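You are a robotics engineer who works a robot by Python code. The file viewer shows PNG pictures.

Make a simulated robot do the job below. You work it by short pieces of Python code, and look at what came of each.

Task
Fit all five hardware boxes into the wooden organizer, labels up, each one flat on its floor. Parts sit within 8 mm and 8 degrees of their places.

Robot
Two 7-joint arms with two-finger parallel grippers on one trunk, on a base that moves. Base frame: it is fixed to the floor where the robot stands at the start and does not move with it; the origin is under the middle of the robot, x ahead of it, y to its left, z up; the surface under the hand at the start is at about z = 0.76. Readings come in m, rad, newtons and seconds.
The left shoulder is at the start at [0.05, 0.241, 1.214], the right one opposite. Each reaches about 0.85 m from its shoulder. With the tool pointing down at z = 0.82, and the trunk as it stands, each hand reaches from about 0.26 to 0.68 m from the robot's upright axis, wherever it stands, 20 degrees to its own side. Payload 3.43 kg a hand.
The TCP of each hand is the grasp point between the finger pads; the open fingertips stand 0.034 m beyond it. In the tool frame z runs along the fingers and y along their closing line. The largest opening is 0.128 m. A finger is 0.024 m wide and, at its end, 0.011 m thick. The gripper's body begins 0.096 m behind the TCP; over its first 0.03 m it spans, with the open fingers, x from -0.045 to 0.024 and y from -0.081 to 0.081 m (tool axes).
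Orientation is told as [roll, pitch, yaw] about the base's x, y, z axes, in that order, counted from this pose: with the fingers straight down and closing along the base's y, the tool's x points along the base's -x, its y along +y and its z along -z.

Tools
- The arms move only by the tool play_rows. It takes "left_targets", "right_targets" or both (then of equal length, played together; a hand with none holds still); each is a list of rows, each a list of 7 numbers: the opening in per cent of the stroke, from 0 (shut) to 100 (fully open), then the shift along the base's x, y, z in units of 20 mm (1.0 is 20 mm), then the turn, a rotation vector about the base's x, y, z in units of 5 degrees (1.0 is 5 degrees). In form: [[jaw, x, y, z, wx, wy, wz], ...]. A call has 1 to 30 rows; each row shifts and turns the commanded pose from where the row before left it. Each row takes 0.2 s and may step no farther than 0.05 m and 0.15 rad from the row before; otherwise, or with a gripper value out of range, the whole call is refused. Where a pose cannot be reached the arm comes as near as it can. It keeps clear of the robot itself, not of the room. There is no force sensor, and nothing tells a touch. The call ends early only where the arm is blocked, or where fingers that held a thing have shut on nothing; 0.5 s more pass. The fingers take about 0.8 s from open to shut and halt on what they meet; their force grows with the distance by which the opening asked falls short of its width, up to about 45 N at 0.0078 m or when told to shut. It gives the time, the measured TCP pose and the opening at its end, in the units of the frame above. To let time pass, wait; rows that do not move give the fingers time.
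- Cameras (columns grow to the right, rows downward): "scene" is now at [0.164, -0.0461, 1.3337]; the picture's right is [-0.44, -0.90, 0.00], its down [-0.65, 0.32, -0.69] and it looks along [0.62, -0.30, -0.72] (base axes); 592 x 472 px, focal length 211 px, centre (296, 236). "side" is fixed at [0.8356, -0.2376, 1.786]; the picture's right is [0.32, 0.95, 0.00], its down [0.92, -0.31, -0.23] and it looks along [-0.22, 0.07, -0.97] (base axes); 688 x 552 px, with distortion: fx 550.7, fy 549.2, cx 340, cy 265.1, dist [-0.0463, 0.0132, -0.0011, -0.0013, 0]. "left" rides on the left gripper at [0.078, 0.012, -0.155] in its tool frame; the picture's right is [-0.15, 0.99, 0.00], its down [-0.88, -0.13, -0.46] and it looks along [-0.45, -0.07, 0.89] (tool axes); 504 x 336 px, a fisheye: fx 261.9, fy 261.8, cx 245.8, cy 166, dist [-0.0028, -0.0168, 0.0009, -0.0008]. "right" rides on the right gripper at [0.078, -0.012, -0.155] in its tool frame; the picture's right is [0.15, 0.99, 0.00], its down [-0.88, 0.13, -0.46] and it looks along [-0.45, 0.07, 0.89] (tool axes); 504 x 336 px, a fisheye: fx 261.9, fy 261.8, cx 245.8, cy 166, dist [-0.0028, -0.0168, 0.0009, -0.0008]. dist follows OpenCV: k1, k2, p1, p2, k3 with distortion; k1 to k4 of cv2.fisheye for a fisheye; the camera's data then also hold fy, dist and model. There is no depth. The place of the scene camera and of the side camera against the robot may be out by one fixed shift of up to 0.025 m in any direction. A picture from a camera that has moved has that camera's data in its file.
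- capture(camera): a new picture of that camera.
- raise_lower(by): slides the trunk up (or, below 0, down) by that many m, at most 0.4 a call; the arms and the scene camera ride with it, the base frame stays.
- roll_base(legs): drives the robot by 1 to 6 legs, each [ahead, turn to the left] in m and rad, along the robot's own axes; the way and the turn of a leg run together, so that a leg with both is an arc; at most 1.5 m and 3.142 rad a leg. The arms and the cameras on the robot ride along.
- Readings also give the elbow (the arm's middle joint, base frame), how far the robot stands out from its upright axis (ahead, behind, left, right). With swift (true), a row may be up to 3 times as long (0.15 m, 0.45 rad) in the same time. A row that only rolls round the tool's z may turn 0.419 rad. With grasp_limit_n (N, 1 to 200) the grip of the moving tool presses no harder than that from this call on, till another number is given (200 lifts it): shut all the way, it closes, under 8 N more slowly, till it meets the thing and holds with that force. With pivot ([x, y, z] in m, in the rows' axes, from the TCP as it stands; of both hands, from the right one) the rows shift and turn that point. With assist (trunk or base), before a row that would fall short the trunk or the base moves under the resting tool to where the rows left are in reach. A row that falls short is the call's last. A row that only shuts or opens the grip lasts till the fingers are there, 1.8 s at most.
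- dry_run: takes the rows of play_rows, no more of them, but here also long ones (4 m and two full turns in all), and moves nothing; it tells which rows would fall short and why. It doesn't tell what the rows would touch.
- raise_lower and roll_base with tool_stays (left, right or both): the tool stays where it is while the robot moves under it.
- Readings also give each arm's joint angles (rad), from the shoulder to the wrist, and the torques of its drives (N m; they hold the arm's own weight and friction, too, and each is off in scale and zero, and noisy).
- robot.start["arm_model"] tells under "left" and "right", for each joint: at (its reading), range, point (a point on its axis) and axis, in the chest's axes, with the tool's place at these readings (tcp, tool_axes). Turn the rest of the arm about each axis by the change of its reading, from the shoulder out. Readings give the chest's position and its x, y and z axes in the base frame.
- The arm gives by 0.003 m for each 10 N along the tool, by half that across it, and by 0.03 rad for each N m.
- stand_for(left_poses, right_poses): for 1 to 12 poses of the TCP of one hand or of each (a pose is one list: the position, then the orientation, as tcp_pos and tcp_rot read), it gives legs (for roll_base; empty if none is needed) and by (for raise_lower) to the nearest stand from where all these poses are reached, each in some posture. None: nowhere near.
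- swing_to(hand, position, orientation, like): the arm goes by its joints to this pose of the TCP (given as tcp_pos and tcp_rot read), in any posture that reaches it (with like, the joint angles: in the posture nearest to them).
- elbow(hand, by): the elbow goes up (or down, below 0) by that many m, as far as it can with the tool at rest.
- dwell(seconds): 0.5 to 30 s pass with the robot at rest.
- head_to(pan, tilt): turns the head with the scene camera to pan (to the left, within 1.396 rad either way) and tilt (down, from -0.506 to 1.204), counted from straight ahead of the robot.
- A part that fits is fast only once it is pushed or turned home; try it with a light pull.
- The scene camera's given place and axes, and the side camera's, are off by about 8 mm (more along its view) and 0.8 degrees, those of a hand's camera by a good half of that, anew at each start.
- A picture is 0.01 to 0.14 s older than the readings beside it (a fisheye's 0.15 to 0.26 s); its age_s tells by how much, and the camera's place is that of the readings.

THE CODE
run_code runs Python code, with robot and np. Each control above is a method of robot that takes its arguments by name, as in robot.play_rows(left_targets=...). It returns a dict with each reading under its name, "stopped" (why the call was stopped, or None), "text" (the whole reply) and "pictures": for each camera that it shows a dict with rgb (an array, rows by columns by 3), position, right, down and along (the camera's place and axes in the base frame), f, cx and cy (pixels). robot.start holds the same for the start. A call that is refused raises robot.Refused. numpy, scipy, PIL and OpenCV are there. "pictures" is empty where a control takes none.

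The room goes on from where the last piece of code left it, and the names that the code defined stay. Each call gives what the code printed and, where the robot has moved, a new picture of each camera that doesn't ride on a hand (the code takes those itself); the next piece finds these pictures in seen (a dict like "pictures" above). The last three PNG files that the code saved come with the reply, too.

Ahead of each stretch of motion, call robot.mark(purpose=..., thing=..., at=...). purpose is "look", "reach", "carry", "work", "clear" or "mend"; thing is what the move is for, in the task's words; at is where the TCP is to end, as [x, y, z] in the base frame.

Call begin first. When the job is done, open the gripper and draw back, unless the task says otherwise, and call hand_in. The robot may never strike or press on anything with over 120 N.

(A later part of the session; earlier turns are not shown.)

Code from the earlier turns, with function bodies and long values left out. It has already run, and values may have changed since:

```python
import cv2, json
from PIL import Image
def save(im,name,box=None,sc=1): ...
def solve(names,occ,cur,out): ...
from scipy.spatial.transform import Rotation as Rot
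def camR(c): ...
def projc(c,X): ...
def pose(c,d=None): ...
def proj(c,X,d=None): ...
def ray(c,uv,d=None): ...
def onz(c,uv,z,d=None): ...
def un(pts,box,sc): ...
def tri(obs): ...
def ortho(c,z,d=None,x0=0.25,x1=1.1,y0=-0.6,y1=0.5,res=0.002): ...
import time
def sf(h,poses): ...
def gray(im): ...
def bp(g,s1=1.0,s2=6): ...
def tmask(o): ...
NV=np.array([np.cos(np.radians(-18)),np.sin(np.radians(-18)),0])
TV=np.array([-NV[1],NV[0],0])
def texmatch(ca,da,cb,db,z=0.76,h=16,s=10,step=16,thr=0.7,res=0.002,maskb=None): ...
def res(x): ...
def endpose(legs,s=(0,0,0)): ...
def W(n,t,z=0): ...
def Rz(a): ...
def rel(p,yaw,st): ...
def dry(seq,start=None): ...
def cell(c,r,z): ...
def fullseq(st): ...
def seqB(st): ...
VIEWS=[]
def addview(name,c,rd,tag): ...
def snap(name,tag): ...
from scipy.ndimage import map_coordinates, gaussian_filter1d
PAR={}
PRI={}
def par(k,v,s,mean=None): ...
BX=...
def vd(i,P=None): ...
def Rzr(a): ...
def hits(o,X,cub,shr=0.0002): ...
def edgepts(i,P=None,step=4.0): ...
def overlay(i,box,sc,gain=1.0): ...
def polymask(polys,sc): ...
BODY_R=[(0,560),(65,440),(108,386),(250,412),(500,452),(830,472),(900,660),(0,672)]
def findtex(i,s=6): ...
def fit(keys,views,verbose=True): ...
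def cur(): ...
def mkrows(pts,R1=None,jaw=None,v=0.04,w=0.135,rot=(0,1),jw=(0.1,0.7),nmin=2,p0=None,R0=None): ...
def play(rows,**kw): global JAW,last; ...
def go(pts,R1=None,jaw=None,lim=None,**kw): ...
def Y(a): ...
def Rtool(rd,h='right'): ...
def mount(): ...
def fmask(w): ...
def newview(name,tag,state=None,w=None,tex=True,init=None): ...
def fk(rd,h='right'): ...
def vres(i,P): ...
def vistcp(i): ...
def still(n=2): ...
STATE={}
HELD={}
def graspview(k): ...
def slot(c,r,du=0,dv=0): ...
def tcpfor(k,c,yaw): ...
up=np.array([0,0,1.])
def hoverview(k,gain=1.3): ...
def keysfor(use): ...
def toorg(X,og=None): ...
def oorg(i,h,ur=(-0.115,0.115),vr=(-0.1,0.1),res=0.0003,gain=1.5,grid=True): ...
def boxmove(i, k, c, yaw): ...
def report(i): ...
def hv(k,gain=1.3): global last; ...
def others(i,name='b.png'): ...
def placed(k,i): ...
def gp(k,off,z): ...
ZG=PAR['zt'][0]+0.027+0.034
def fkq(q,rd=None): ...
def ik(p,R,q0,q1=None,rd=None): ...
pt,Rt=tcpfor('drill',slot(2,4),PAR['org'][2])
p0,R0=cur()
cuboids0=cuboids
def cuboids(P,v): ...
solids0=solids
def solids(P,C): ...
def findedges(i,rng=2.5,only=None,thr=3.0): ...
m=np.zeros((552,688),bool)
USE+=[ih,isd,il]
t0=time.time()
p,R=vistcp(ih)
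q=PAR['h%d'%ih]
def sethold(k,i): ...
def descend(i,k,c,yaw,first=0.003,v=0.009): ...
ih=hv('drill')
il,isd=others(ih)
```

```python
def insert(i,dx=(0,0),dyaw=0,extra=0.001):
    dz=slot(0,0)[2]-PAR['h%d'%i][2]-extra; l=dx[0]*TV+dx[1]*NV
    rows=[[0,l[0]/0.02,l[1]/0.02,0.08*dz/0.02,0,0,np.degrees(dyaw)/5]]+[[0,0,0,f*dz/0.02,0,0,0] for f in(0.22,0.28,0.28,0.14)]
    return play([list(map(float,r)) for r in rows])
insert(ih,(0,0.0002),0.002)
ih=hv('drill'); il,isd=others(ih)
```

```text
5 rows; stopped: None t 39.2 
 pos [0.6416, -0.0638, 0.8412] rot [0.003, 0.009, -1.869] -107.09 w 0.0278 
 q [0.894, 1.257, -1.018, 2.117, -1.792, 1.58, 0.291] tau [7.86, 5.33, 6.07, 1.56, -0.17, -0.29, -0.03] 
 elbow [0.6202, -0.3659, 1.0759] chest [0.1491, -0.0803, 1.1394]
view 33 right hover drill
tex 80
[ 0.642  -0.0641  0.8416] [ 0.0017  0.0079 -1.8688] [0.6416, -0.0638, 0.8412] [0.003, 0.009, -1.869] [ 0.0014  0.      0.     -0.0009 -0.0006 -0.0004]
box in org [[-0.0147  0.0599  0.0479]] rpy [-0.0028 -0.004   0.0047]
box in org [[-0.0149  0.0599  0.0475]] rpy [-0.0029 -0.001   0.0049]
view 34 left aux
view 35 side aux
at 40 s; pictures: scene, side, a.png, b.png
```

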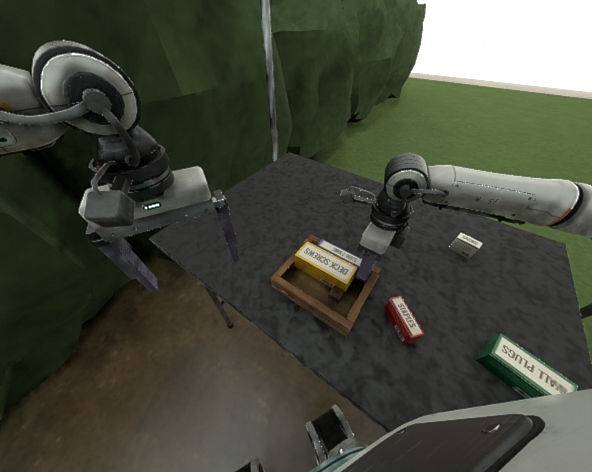

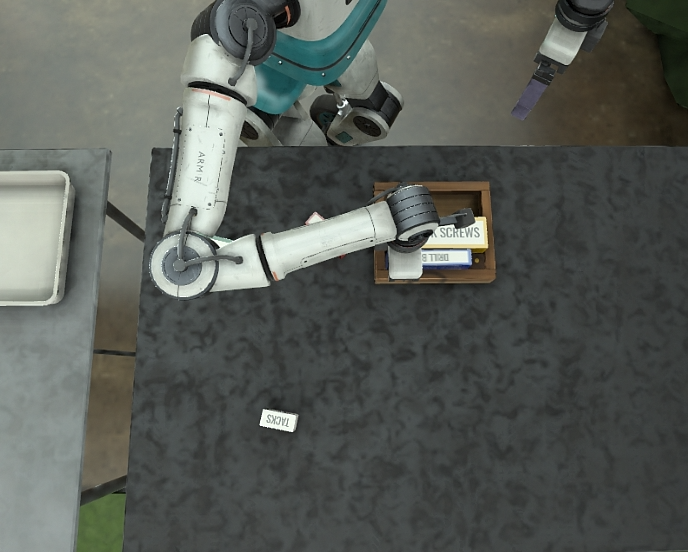

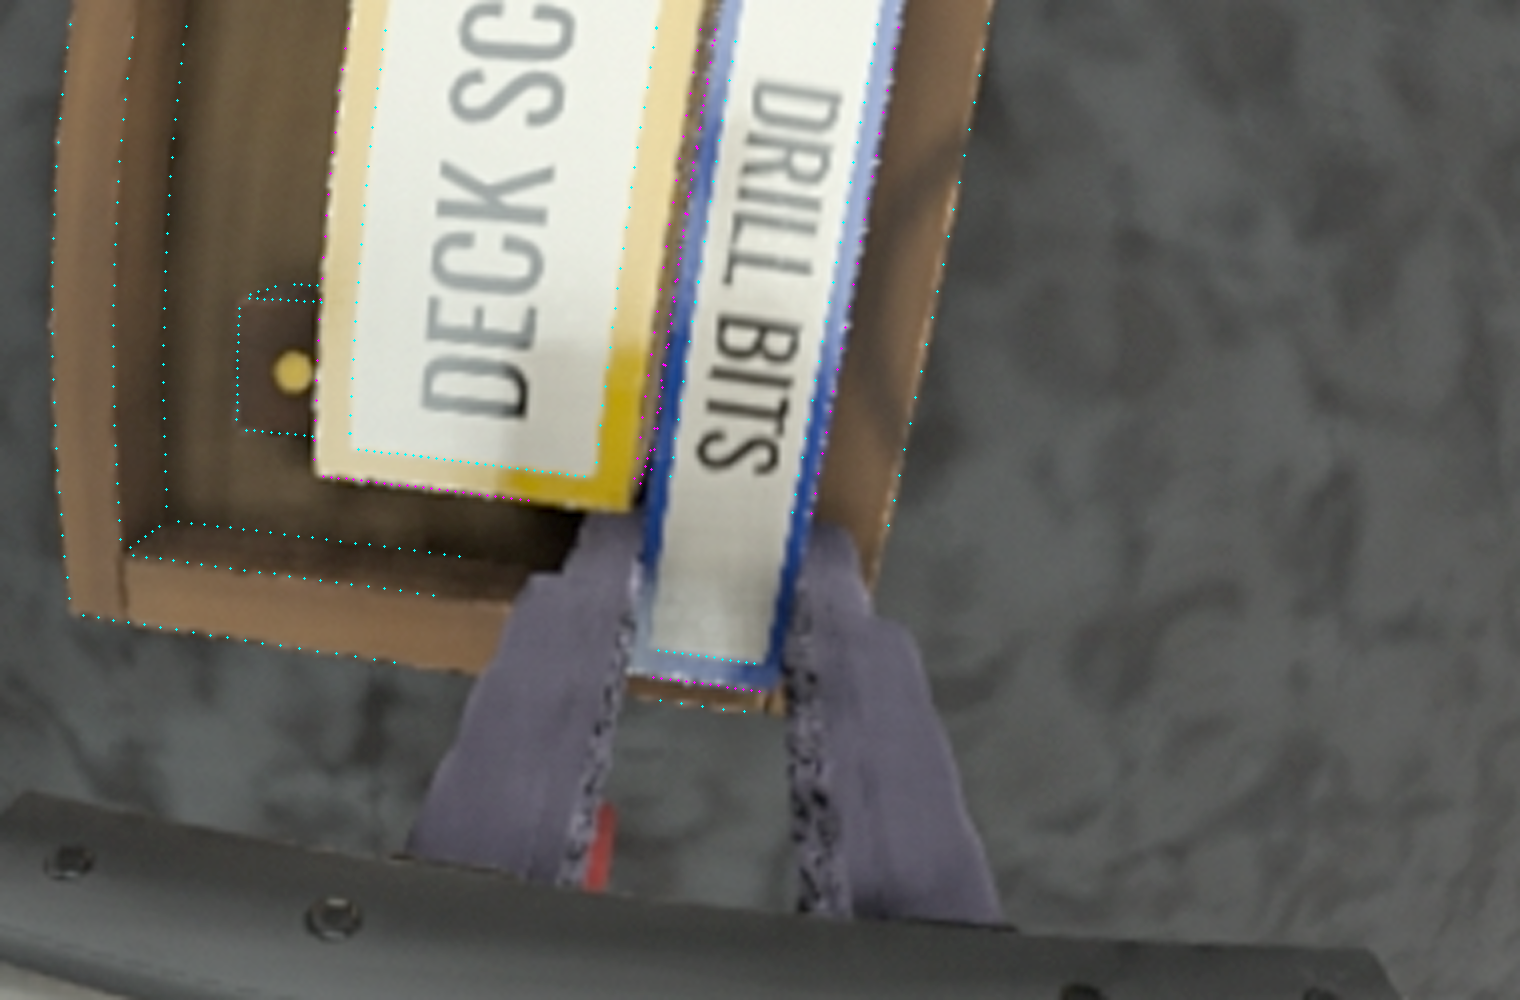

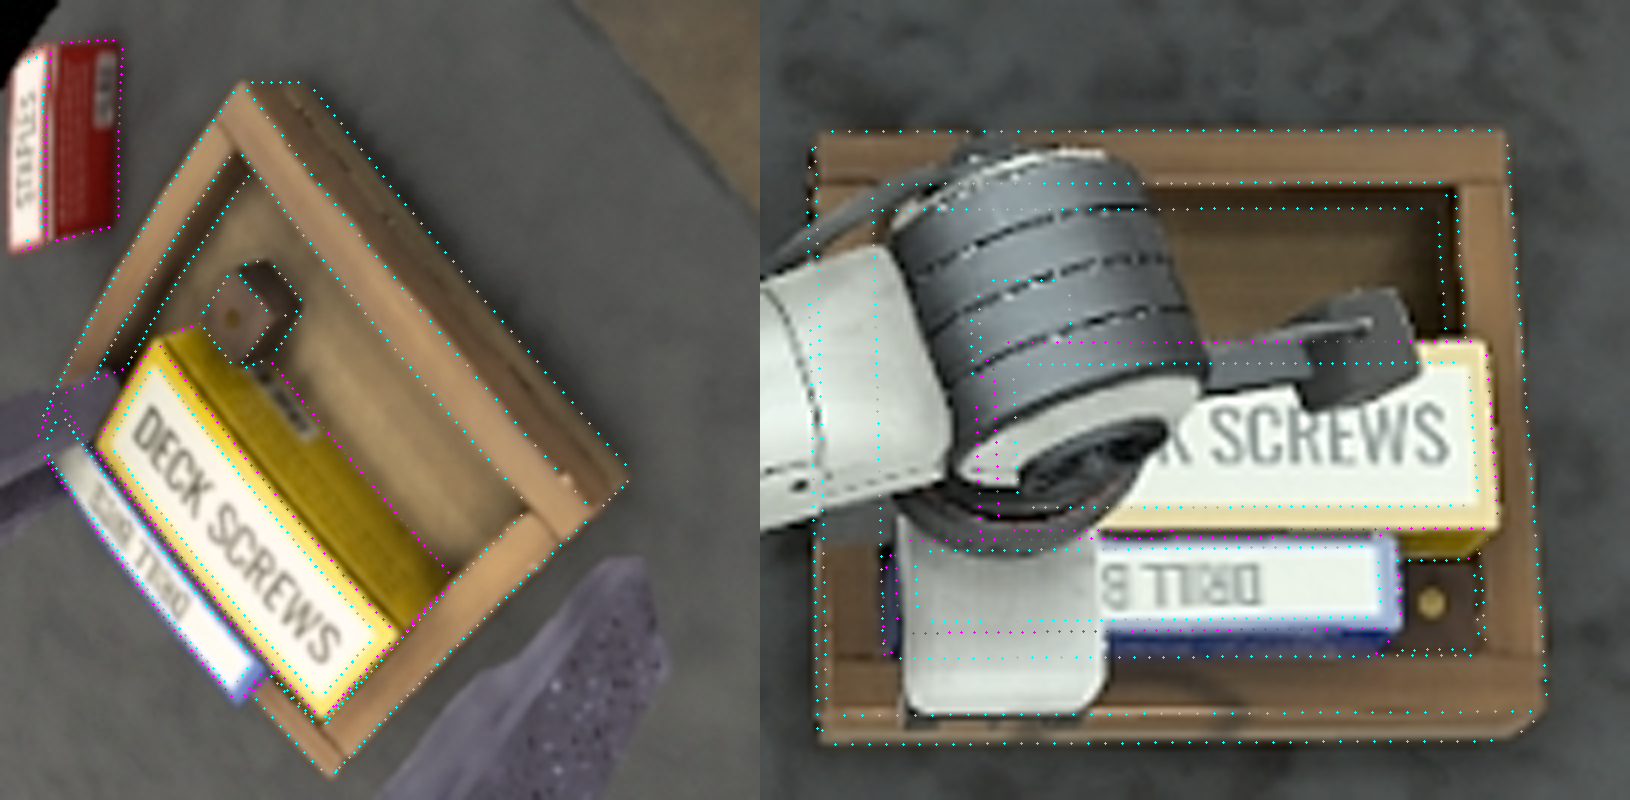

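```python
placed('drill',ih); USE.append(ih)
p0,R0=cur(); oy=PAR['org'][2]
def chain(segs,p0,R0):
    rows=[];marks=[]
    for cps,R,kw in segs:
        rows+=mkrows(cps,R,p0=p0,R0=R0,**kw); marks.append(len(rows)); p0=np.array(cps[-1]); R0=R if R is not None else R0
    return rows,marks
def drychain(segs,p0,R0):
    rows,marks=chain(segs,p0,R0); a=np.array(rows); k=int(np.ceil(len(a)/30))
    b=[[float(a[j,0]),*map(float,a[j:j+k,1:].sum(0))] for j in range(0,len(a),k)]
    return robot.dry_run(right_targets=b)['text'][:220],np.array(marks)/k
for dz in [0,0.04,0.08]:
    gw=gp('wall',0,ZG+dz); Rw=Y(1.02-np.pi/2); pw=slot(3.5,0.5); pw[2]=ZG+0.0223+dz
    segs=[([p0+0.04*up,p0+(0.07+dz)*up,W(0.66,-0.08,0.90+dz),gw+0.07*up,gw+0.045*up],Rw,dict(jaw=100,rot=(0.15,0.85),jw=(0.15,0.6))),
      ([gw],None,dict(jaw=100)),
      ([gw+0.04*up,gw+0.085*up,W(0.68,-0.06,0.915+dz),pw+0.075*up,pw+0.055*up],Y(oy-np.pi/2),dict(jaw=100)),([pw],None,dict(jaw=100))]
    print(dz,drychain(segs,p0,R0))
```

```text
0 ('right hand would fall short: row 7, 8, 11, 12 (row 7: joint 2, 4 at its end (1 is at the shoulder); short by 0.005 m and 0.017 rad; another posture of the arm reaches the last pose; with assist the robot looks for a plac', array([ 8.5,  9.5, 18. , 19. ]))
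0.04 ('right hand would fall short: row 8, 9, 10, 11 (row 8: joint 2, 4 at its end (1 is at the shoulder); short by 0.035 m and 0.0 rad; another posture of the arm reaches the last pose; with assist the robot looks for a place ', array([ 8.5,  9.5, 18. , 19. ]))
0.08 ('right hand would fall short: row 8, 9, 10, 11 (row 8: joint 2, 4, 6 at its end (1 is at the shoulder); short by 0.018 m and 0.0 rad; another posture of the arm reaches the last pose; with assist the robot looks for a pla', array([ 8.5,  9.5, 18. , 19. ]))
at 40 s; pictures: scene, side
```

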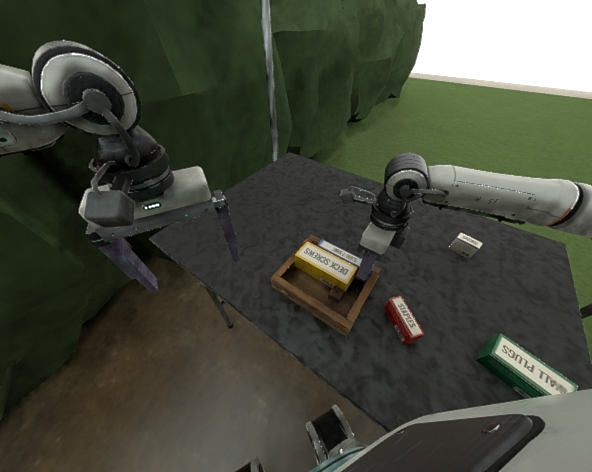

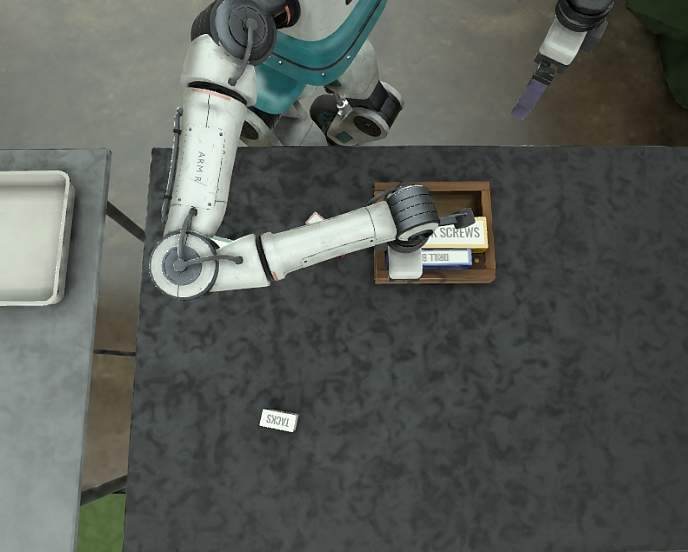

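```python
for dz in [-0.04,-0.06,-0.08]:
    gw=gp('wall',0,ZG+dz); Rw=Y(1.02-np.pi/2); pw=slot(3.5,0.5); pw[2]=ZG+0.0223+dz
    segs=[([p0+(0.07+dz)*up,W(0.66,-0.08,0.90+dz),gw+0.07*up,gw+0.045*up],Rw,dict(jaw=100,rot=(0.15,0.85),jw=(0.15,0.6))),
      ([gw],None,dict(jaw=100)),
      ([gw+0.04*up,gw+0.085*up,W(0.68,-0.06,0.915+dz),pw+0.075*up,pw+0.055*up],Y(oy-np.pi/2),dict(jaw=100)),([pw],None,dict(jaw=100))]
    print('W',dz,drychain(segs,p0,R0))
    gt=gp('tack',0,ZG+dz); ptk=slot(0.5,0); ptk[2]=pw[2]
    segs=[([p0+(0.07+dz)*up,gt+0.07*up,gt+0.045*up],Y(1.065-np.pi),dict(jaw=40)),([gt],None,dict(jaw=40)),([gt+0.085*up,ptk+0.075*up,ptk+0.055*up],Y(oy-np.pi),dict(jaw=40)),([ptk],None,dict(jaw=40))]
    print('T',dz,drychain(segs,p0,R0))
    for off,yw,y2 in [(-0.03,0.537,oy-np.pi/2),(0.03,0.537-np.pi,oy-np.pi/2),(-0.03,0.537-np.pi,oy-1.5*np.pi)]:
        gs=gp('stap',off,ZG+dz); pst=slot(0,1); pst[2]=pw[2]
        segs=[([p0+(0.05+dz)*up,gs+0.06*up,gs+0.04*up],Y(yw),dict(jaw=40)),([gs],None,dict(jaw=40)),([gs+0.06*up,pst+0.06*up,pst+0.055*up],Y(y2),dict(jaw=40)),([pst],None,dict(jaw=40))]
        print('S',dz,off,round(yw,2),drychain(segs,p0,R0))
```

```text
W -0.04 ('every row is in reach', array([ 8.5,  9.5, 18. , 19. ]))
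T -0.04 ('every row is in reach', array([11., 13., 28., 30.]))
S -0.04 -0.03 0.54 ('right hand would fall short: row 8, 9, 10, 11, 12, 13, 14 (row 8: joint 4 at its end (1 is at the shoulder); short by 0.011 m and 0.122 rad; another posture of the arm reaches the last pose; with assist the robot looks f', array([11., 12., 16., 17.]))
S -0.04 0.03 -2.6 ('every row is in reach', array([ 3.5,  4.5, 15. , 16. ]))
S -0.04 -0.03 -2.6 ('right hand would fall short: row 5, 6 (row 5: joint 4 at its end (1 is at the shoulder); short by 0.008 m and 0.035 rad; another posture of the arm reaches the last pose; with assist the robot looks for a place from whic', array([ 7.,  9., 17., 19.]))
W -0.06 ('every row is in reach', array([ 8.5,  9.5, 18. , 19. ]))
T -0.06 ('every row is in reach', array([11., 13., 28., 30.]))
S -0.06 -0.03 0.54 ('right hand would fall short: row 8, 9, 10, 11, 13, 14 (row 8: joint 4 at its end (1 is at the shoulder); short by 0.004 m and 0.035 rad; another posture of the arm reaches the last pose; with assist the robot looks for a', array([11., 12., 16., 17.]))
S -0.06 0.03 -2.6 ('every row is in reach', array([ 3.5,  4.5, 15. , 16. ]))
S -0.06 -0.03 -2.6 ('right hand would fall short: row 6 (row 6: joint 4 at its end (1 is at the shoulder); short by 0.029 m and 0.122 rad; another posture of the arm reaches the last pose; with assist the robot looks for a place from which t', array([ 7.,  9., 17., 19.]))
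W -0.08 ('every row is in reach', array([ 8.5,  9.5, 18. , 19. ]))
T -0.08 ('every row is in reach', array([11., 13., 28., 30.]))
S -0.08 -0.03 0.54 ('right hand would fall short: row 9, 10, 11 (row 9: joint 4 at its end (1 is at the shoulder); short by 0.006 m and 0.07 rad; another posture of the arm reaches the last pose; with assist the robot looks for a place from ', array([11., 12., 16., 17.]))
S -0.08 0.03 -2.6 ('every row is in reach', array([ 3.5,  4.5, 15. , 16. ]))
S -0.08 -0.03 -2.6 ('right hand would fall short: row 6 (row 6: joint 4 at its end (1 is at the shoulder); short by 0.012 m and 0.035 rad; another posture of the arm reaches the last pose; with assist the robot looks for a place from which t', array([ 7.,  9., 17., 19.]))
at 40 s; pictures: scene, side
```

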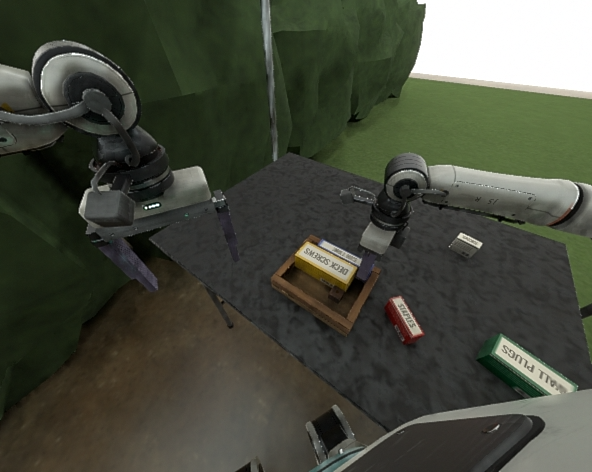

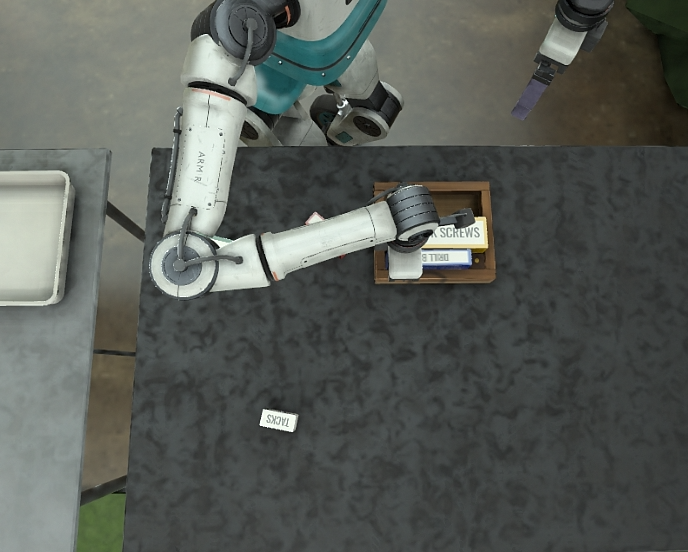

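```python
robot.mark(purpose='clear',thing='drill bits box',at=list(map(float,p0+0.06*up)))
play([[33,0,0,0,0,0,0]])
last=robot.raise_lower(by=0.06); print(last['stopped'],last['right_tcp_pos'])
gw=gp('wall',0,ZG); Rw=Y(1.02-np.pi/2); p0,R0=cur()
robot.mark(purpose='reach',thing='wall plugs box',at=list(map(float,gw)))
if go([W(0.66,-0.08,0.90),gw+0.07*up,gw+0.045*up],Rw,100,rot=(0.0,0.85),jw=(0.1,0.6)):
    last=robot.dwell(seconds=0.5)
    i=newview('right','over wall',STATE); Image.fromarray(overlay(i,(60,0,440,250),4,1.3)).save('a.png'); print(vistcp(i)[0],vistcp(i)[1].as_euler('xyz'))
```

```text
1 rows; stopped: None t 40.5 
 pos [0.6413, -0.0645, 0.8398] rot [0.003, 0.007, -1.869] -107.09 w 0.0424 
 q [0.892, 1.257, -1.019, 2.115, -1.794, 1.578, 0.291] tau [7.72, 4.93, 5.78, 1.62, -0.01, -0.12, -0.01] 
 elbow [0.618, -0.3671, 1.0782] chest [0.1491, -0.0804, 1.1393]
None [0.6415, -0.0639, 0.8985]
14 rows; stopped: None t 45.0 
 pos [0.517, -0.3793, 0.8656] rot [-0.003, 0.001, -0.555] -31.8 w 0.1277 
 q [0.726, 2.407, -1.815, 2.435, -1.817, 0.572, -1.745] tau [-2.96, 5.86, 2.6, 0.65, -0.03, 0.08, 0.0] 
 elbow [0.3994, -0.4812, 1.3585] chest [0.1489, -0.0816, 1.1983]
view 36 right over wall
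tex 104
[ 0.5161 -0.3796  0.8662] [-0.0038  0.001  -0.5564]
at 46 s; pictures: scene, side, a.png
```

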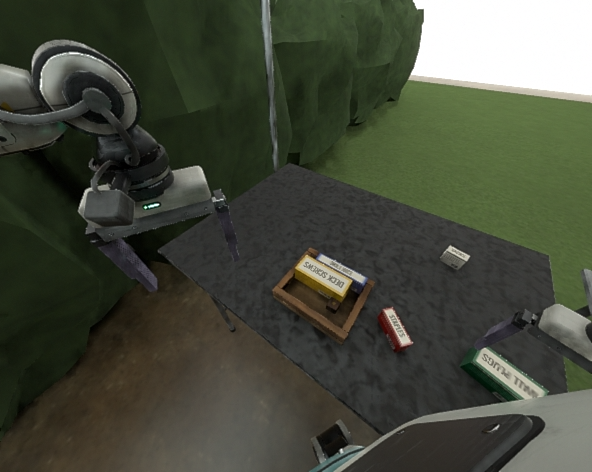

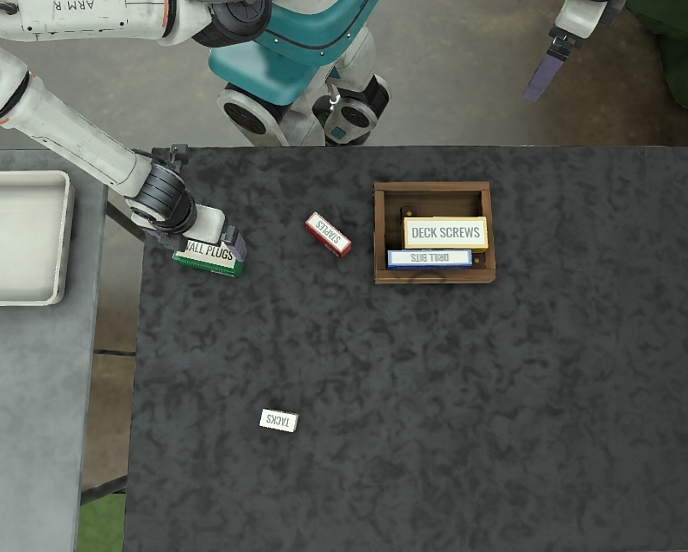

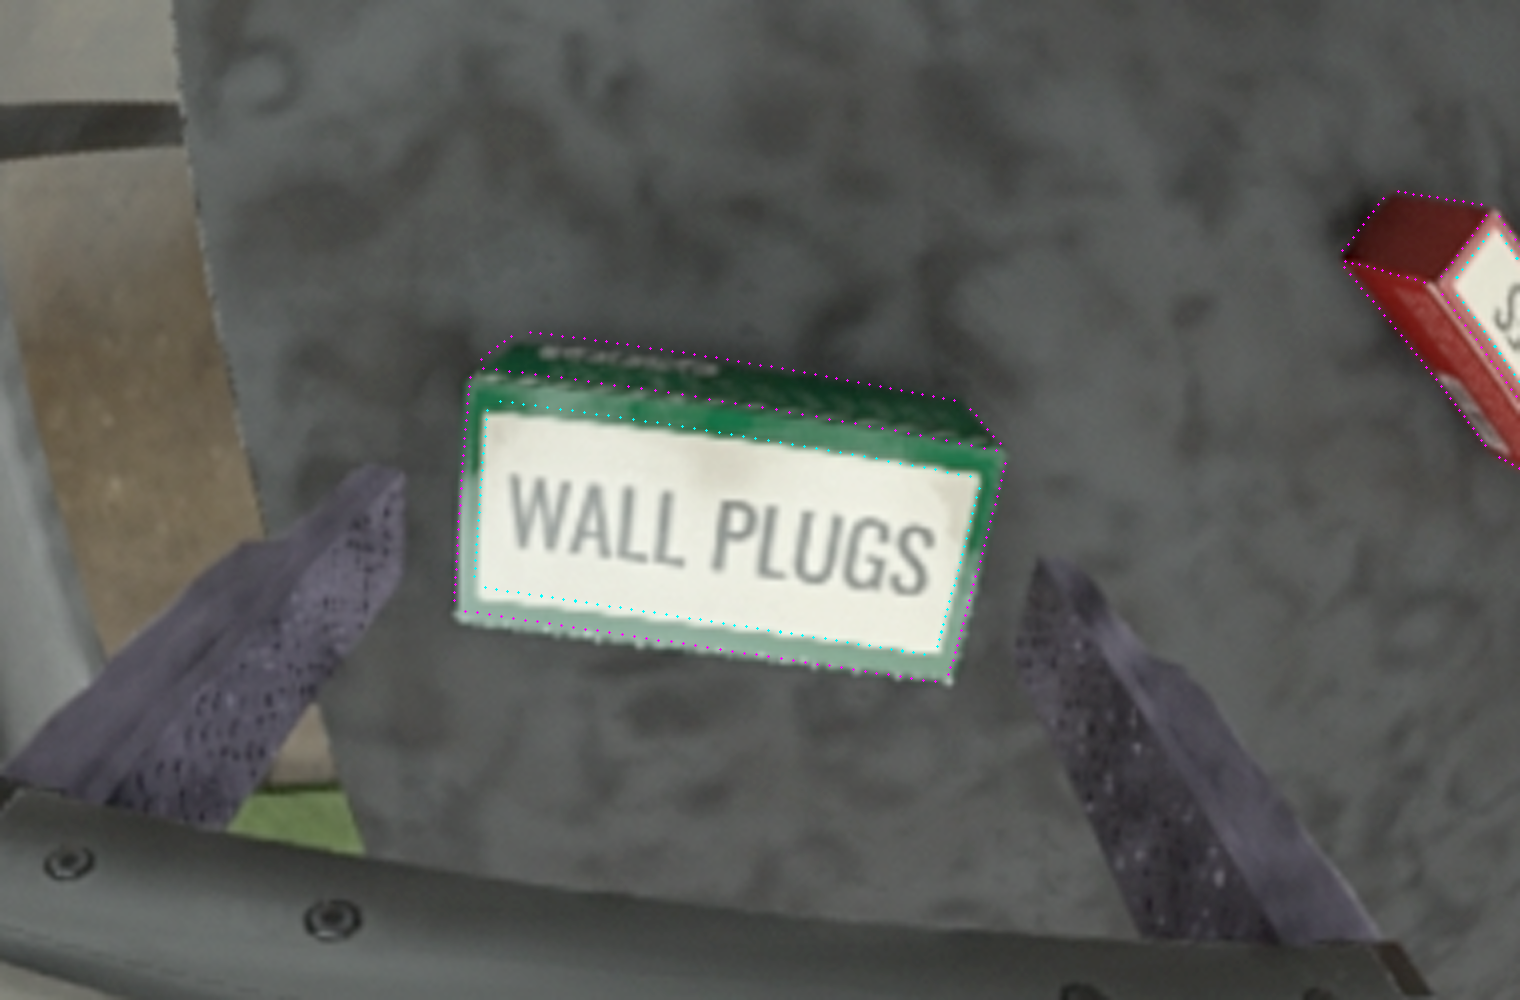

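```python
for rg in(4,2.5,1.5): findedges(i,rg); fit(['v%d'%i,'p_wall'],[i],False)
USE.append(i)
LREF=newview('left','ref',STATE,tex=False)
for rg in(3,2,1.5): findedges(LREF,rg); fit(['v%d'%LREF],[LREF],False)
isd=newview('side','two in',STATE); VIEWS[isd]['only']=['deck','drill','outer','inner']; USE+=[LREF,isd]
def others(i,name='b.png'):
    il=newview('left','aux',VIEWS[i]['state'],tex=False); PAR['v%d'%il]=PAR['v%d'%LREF]; VIEWS[il]['c']={**VIEWS[LREF]['c'],'rgb':VIEWS[il]['c']['rgb']}
    isd=newview('side','aux',VIEWS[i]['state'])
    Image.fromarray(np.hstack([overlay(il,(25,10,185,170),5,1.2)[:798],overlay(isd,(365,160,510,293),6,1.2)])).save(name); return il,isd
for j in USE: findedges(j,1.5)
fit(keysfor(USE),USE,False)
def inorg():
    for k in STATE: print(k,'in org',toorg([*PAR['in_'+k][:2],0])[0,:2],round(PAR['in_'+k][2]-PAR['org'][2],4))
inorg(); print(PAR['p_wall'],PAR['org'],PAR['zt'])
gw=gp('wall',0,ZG); p0,R0=vistcp(i); print(gw-p0)
rows=mkrows([gw+0.025*up,gw],Y(PAR['p_wall'][2]-np.pi/2),100,v=0.016,p0=p0,R0=R0,rot=(0,0.4))+[[0,0,0,0,0,0,0]]
d=robot.dry_run(right_targets=rows); print(d['text'])
if 'every row' in d['text'] and np.linalg.norm((gw-p0)[:2])<0.006:
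    play(rows,grasp_limit_n=35); ig=graspview('wall'); Image.fromarray(overlay(ig,(60,0,440,250),4,1.3)).save('a.png')
```

```text
view 37 left ref
view 38 side two in
deck in org [0.0158 0.0141] -0.0005
drill in org [-0.0146  0.0598] 0.0032
[ 0.519  -0.3806  1.027 ] [0.6072 0.0245 1.2626] [0.7577]
[ 0.0027 -0.0009 -0.0474]
every row is in reach
5 rows; stopped: None t 47.9 
 pos [0.5213, -0.3807, 0.8182] rot [0.004, -0.004, -0.541] -31.0 w 0.1154 
 q [0.817, 2.244, -1.977, 2.344, -2.056, 0.539, -1.569] tau [-2.52, 6.67, 2.21, 1.64, 0.02, 0.04, 0.05] 
 elbow [0.4306, -0.4965, 1.3154] chest [0.1489, -0.0816, 1.1983]
view 39 right grip wall
tex 83
v39 [-0.0003 -0.0002 -0.0004 -0.0002 -0.0015  0.0018] +- [0.2 0.1 0.2 0.4 0.3 0.3]
p_gwall [ 0.5195 -0.3805  1.0276] +- [0.2 0.3 1.4]
tcp [ 0.5201 -0.382   0.8174] [ 0.0032 -0.0037 -0.5417] in hand [-0.0014  0.0008 -0.0348] [0.0037 0.0032 1.5694]
at 48 s; pictures: scene, side, a.png
```

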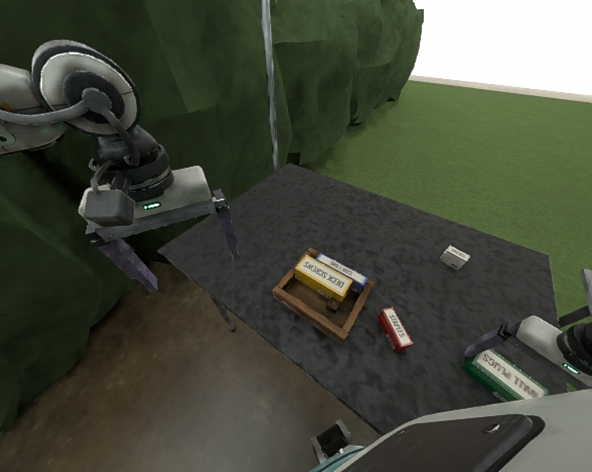

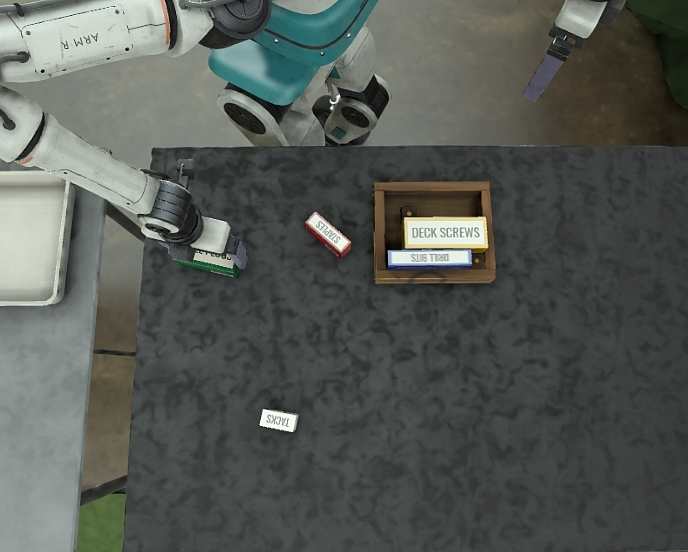

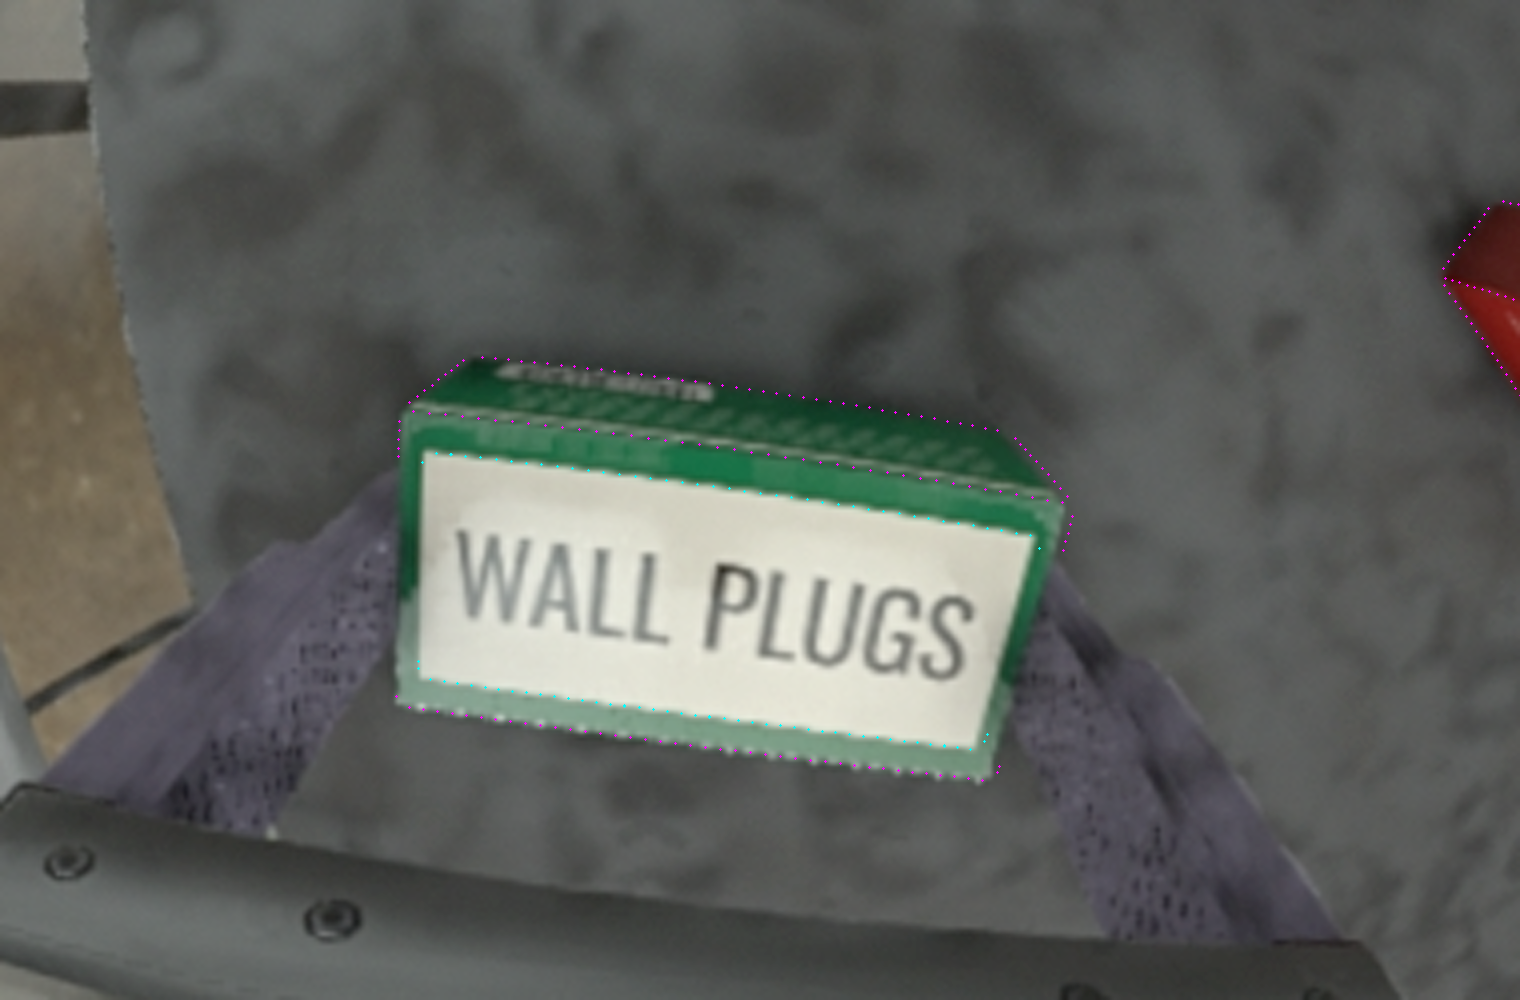

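```python
def unmask(i,k):
    v=VIEWS[i]; c,R,h=cuboids(PAR,v)[k]; X=c+(np.array([[1,1,1],[1,-1,1],[-1,-1,1],[-1,1,1]])*h*[0.975,0.93,1])@R.T
    m=v['mask'].astype(np.uint8); cv2.fillConvexPoly(m,np.round(proj(v['c'],X,vd(i))).astype(np.int32),1); v['mask']=(m>0)&polymask([BODY_R],2)
unmask(ig,'wall'); PRI['d_wall'][1][:]=0.001
for rg in(2,1.5): findedges(ig,rg); fit(['v%d'%ig,'p_gwall','d_wall','v36','p_wall'],[ig,36],rg<2)
p,R=vistcp(ig); c,Rb,h=cuboids(PAR,VIEWS[ig])['wall']; HELD['wall']=(R.inv().apply(c-p),R.inv()*Rot.from_matrix(Rb)); print(HELD['wall'][0])
def hv(k,gain=1.3):
    global last
    last=robot.dwell(seconds=0.5); i=hoverview(k,gain); report(i); unmask(i,k)
    for rg in (2,1.5): findedges(i,rg); fit(['v%d'%i,'h%d'%i],[i],False)
    Image.fromarray(overlay(i,(60,0,440,250),4,gain)).save('a.png'); report(i); return i
oy=PAR['org'][2]
pt,Rt=tcpfor('wall',slot(3.5,0.5,0,-0.0004),oy); print(pt); p0,R0=p,R
robot.mark(purpose='carry',thing='wall plugs box',at=list(map(float,pt)))
if go([p0+0.035*up,p0+0.085*up+0.01*NV,W(0.65,-0.05,0.92),pt+0.085*up,pt+0.056*up],Rt,p0=p0,R0=R0,rot=(0.15,0.8),v=0.04):
    ih=hv('wall'); il,isd=others(ih)
```

```text
v39 [-0.0005 -0.0001 -0.0009 -0.0004 -0.0022  0.0011] +- [0.2 0.1 0.2 0.4 0.4 0.3]
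p_gwall [ 0.5192 -0.3816  1.0281] +- [0.1 0.2 1.4]
d_wall [0.1169 0.0584] +- [0.2 0.1]
v36 [-0.0006 -0.0016  0.0005  0.0009  0.0003  0.0006] +- [0.1 0.1 0.2 0.4 0.3 0.2]
p_wall [ 0.5191 -0.3805  1.0267] +- [0.1 0.2 1.9]
[-0.0011  0.0001 -0.0354]
[0.5739 0.0664 0.8402]
17 rows; stopped: None t 51.7 
 pos [0.5738, 0.067, 0.896] rot [0.001, -0.001, -0.306] -17.53 w 0.1152 
 q [1.054, 0.764, -1.162, 1.97, -1.897, 1.74, -0.97] tau [11.72, 1.68, 6.54, 2.34, 0.03, -0.04, -0.08] 
 elbow [0.6438, -0.2224, 1.0905] chest [0.149, -0.0816, 1.1987]
view 40 right hover wall
tex 82
[0.5744 0.0669 0.8968] [ 0.0007 -0.0005 -0.3076] [0.5738, 0.0667, 0.8962] [0.001, -0.001, -0.306] [-0.0008 -0.      0.0007  0.0005 -0.0008  0.0022]
box in org [[ 0.0306 -0.0452  0.1037]] rpy [ 0.0035  0.0017 -0.0007]
box in org [[ 0.0306 -0.0448  0.1031]] rpy [ 0.0022  0.0012 -0.0001]
view 41 left aux
view 42 side aux
at 52 s; pictures: scene, side, a.png, b.png
```

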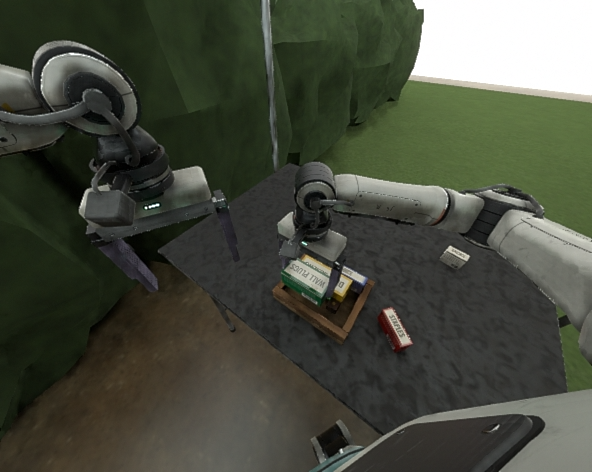

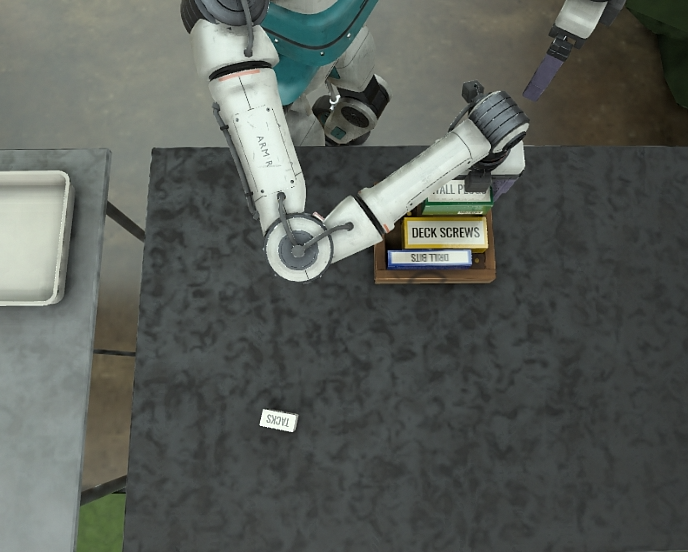

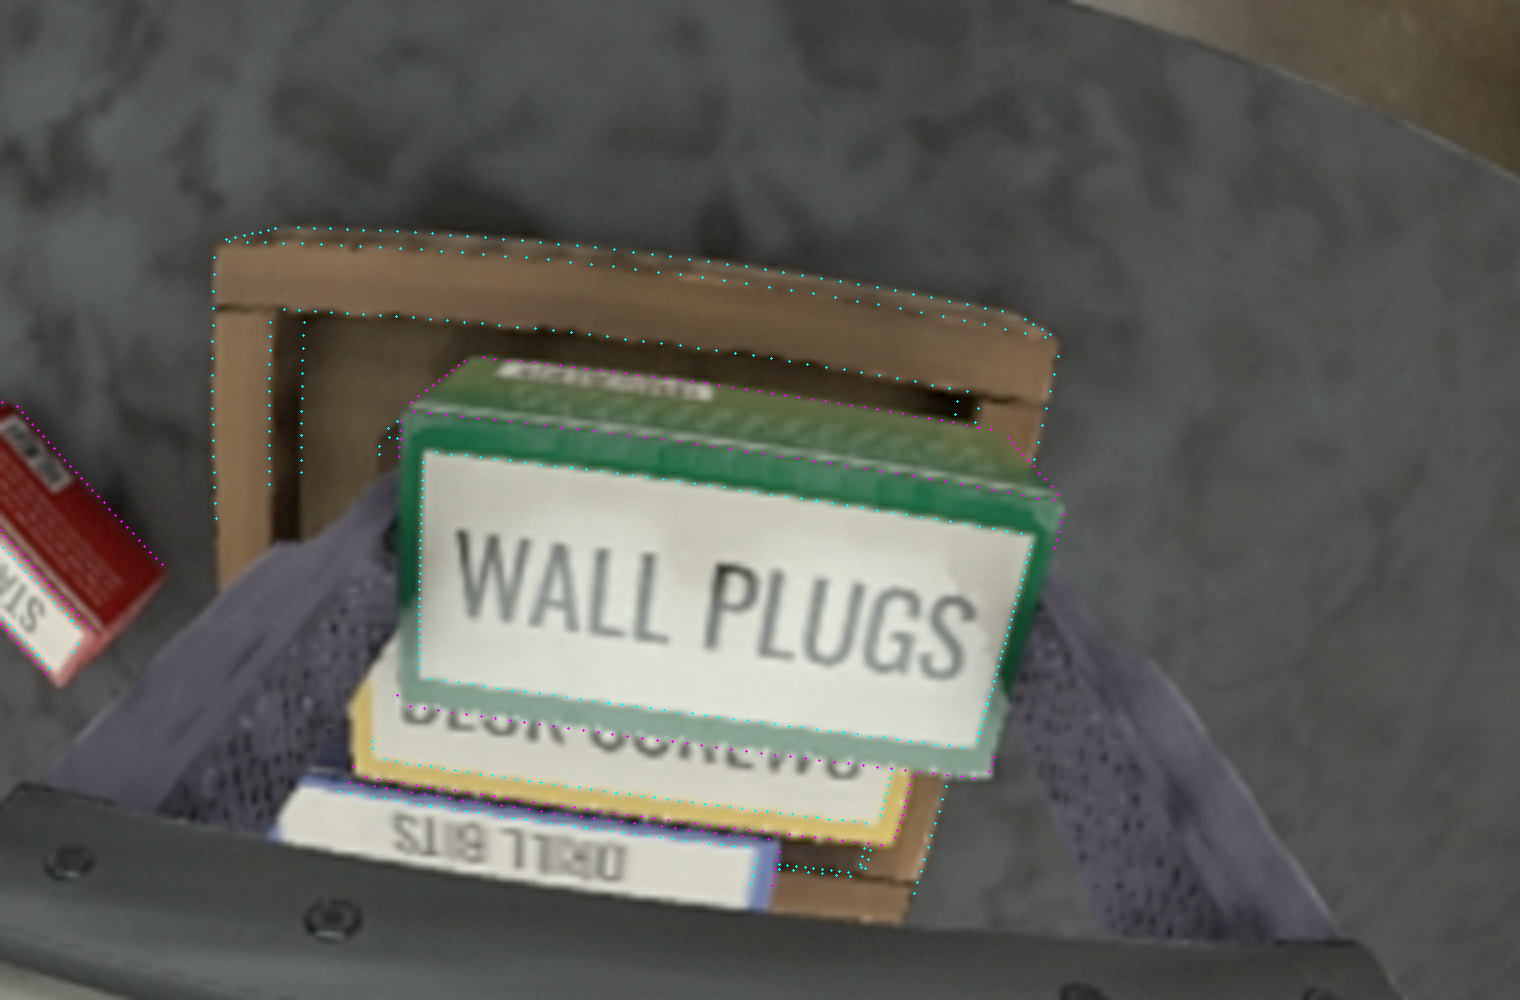

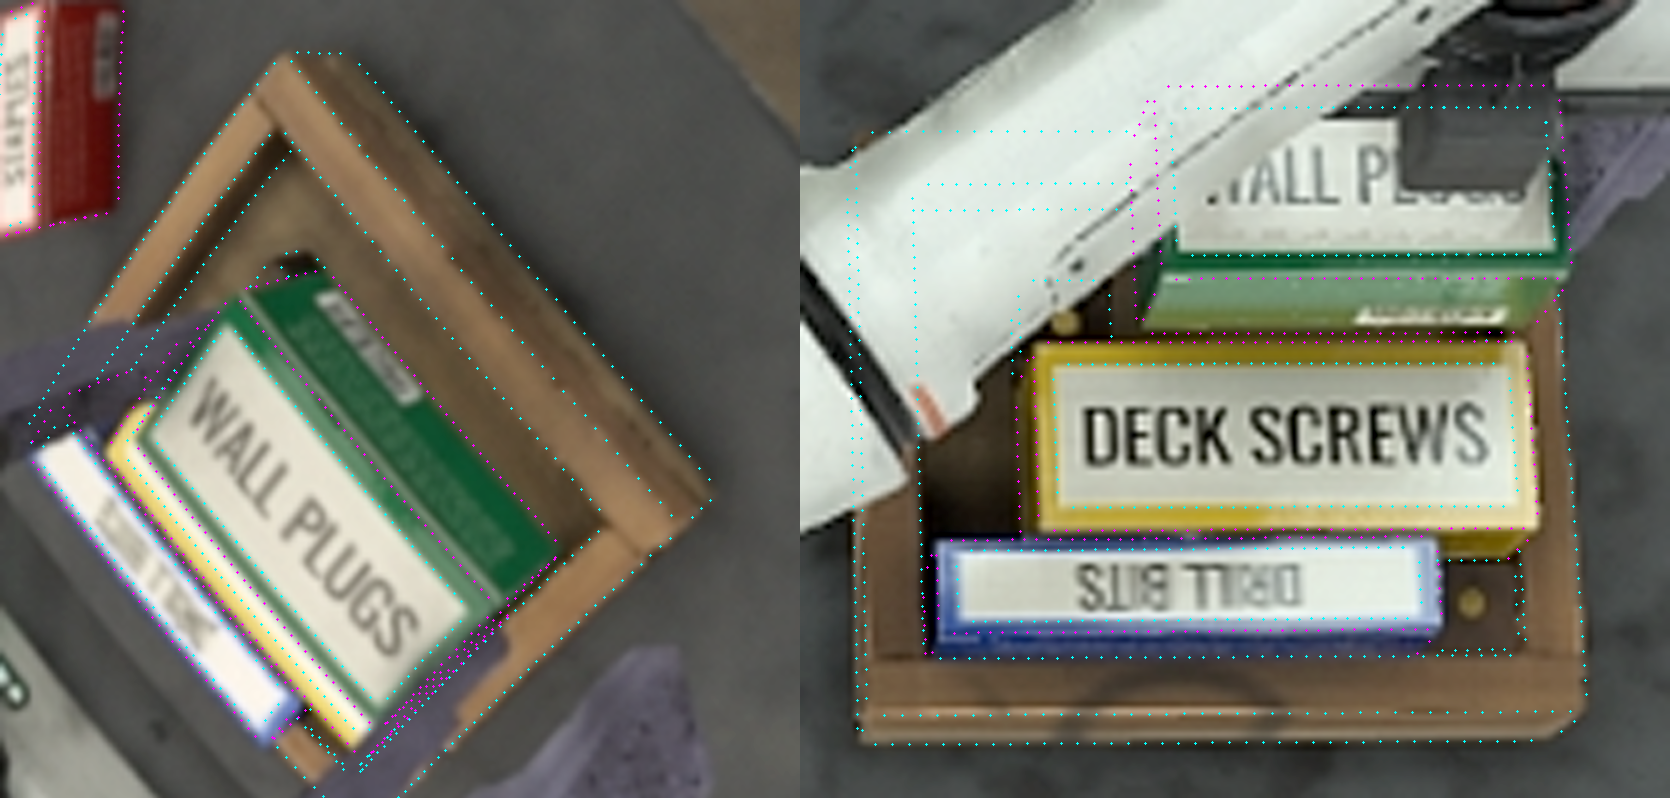

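```python
sethold('wall',ih); USE.append(ih)
descend(ih,'wall',slot(3.5,0.5,0,-0.0003)+0.025*up,oy)
ih=hv('wall'); il,isd=others(ih)
```

```text
shift [-0.0007 -0.0004 -0.031 ] turn [ 0.0005 -0.0024  0.0001]
5 rows; stopped: None t 53.5 
 pos [0.5749, 0.067, 0.8649] rot [0.001, -0.001, -0.306] -17.53 w 0.1152 
 q [1.004, 0.766, -1.197, 1.946, -1.958, 1.677, -0.991] tau [11.58, 1.82, 5.84, 2.31, 0.01, -0.04, 0.01] 
 elbow [0.6366, -0.2274, 1.0816] chest [0.149, -0.0816, 1.1987]
view 43 right hover wall
tex 69
[0.5745 0.0655 0.8654] [ 0.0004 -0.0003 -0.3079] [0.5749, 0.067, 0.865] [0.001, -0.001, -0.306] [-0.0013  0.      0.0013  0.0012 -0.0002  0.0025]
box in org [[ 0.0293 -0.0445  0.0717]] rpy [ 0.0017  0.0016 -0.0006]
box in org [[ 0.0294 -0.0442  0.0717]] rpy [ 0.002   0.0023 -0.0005]
view 44 left aux
view 45 side aux
at 54 s; pictures: scene, side, a.png, b.png
```

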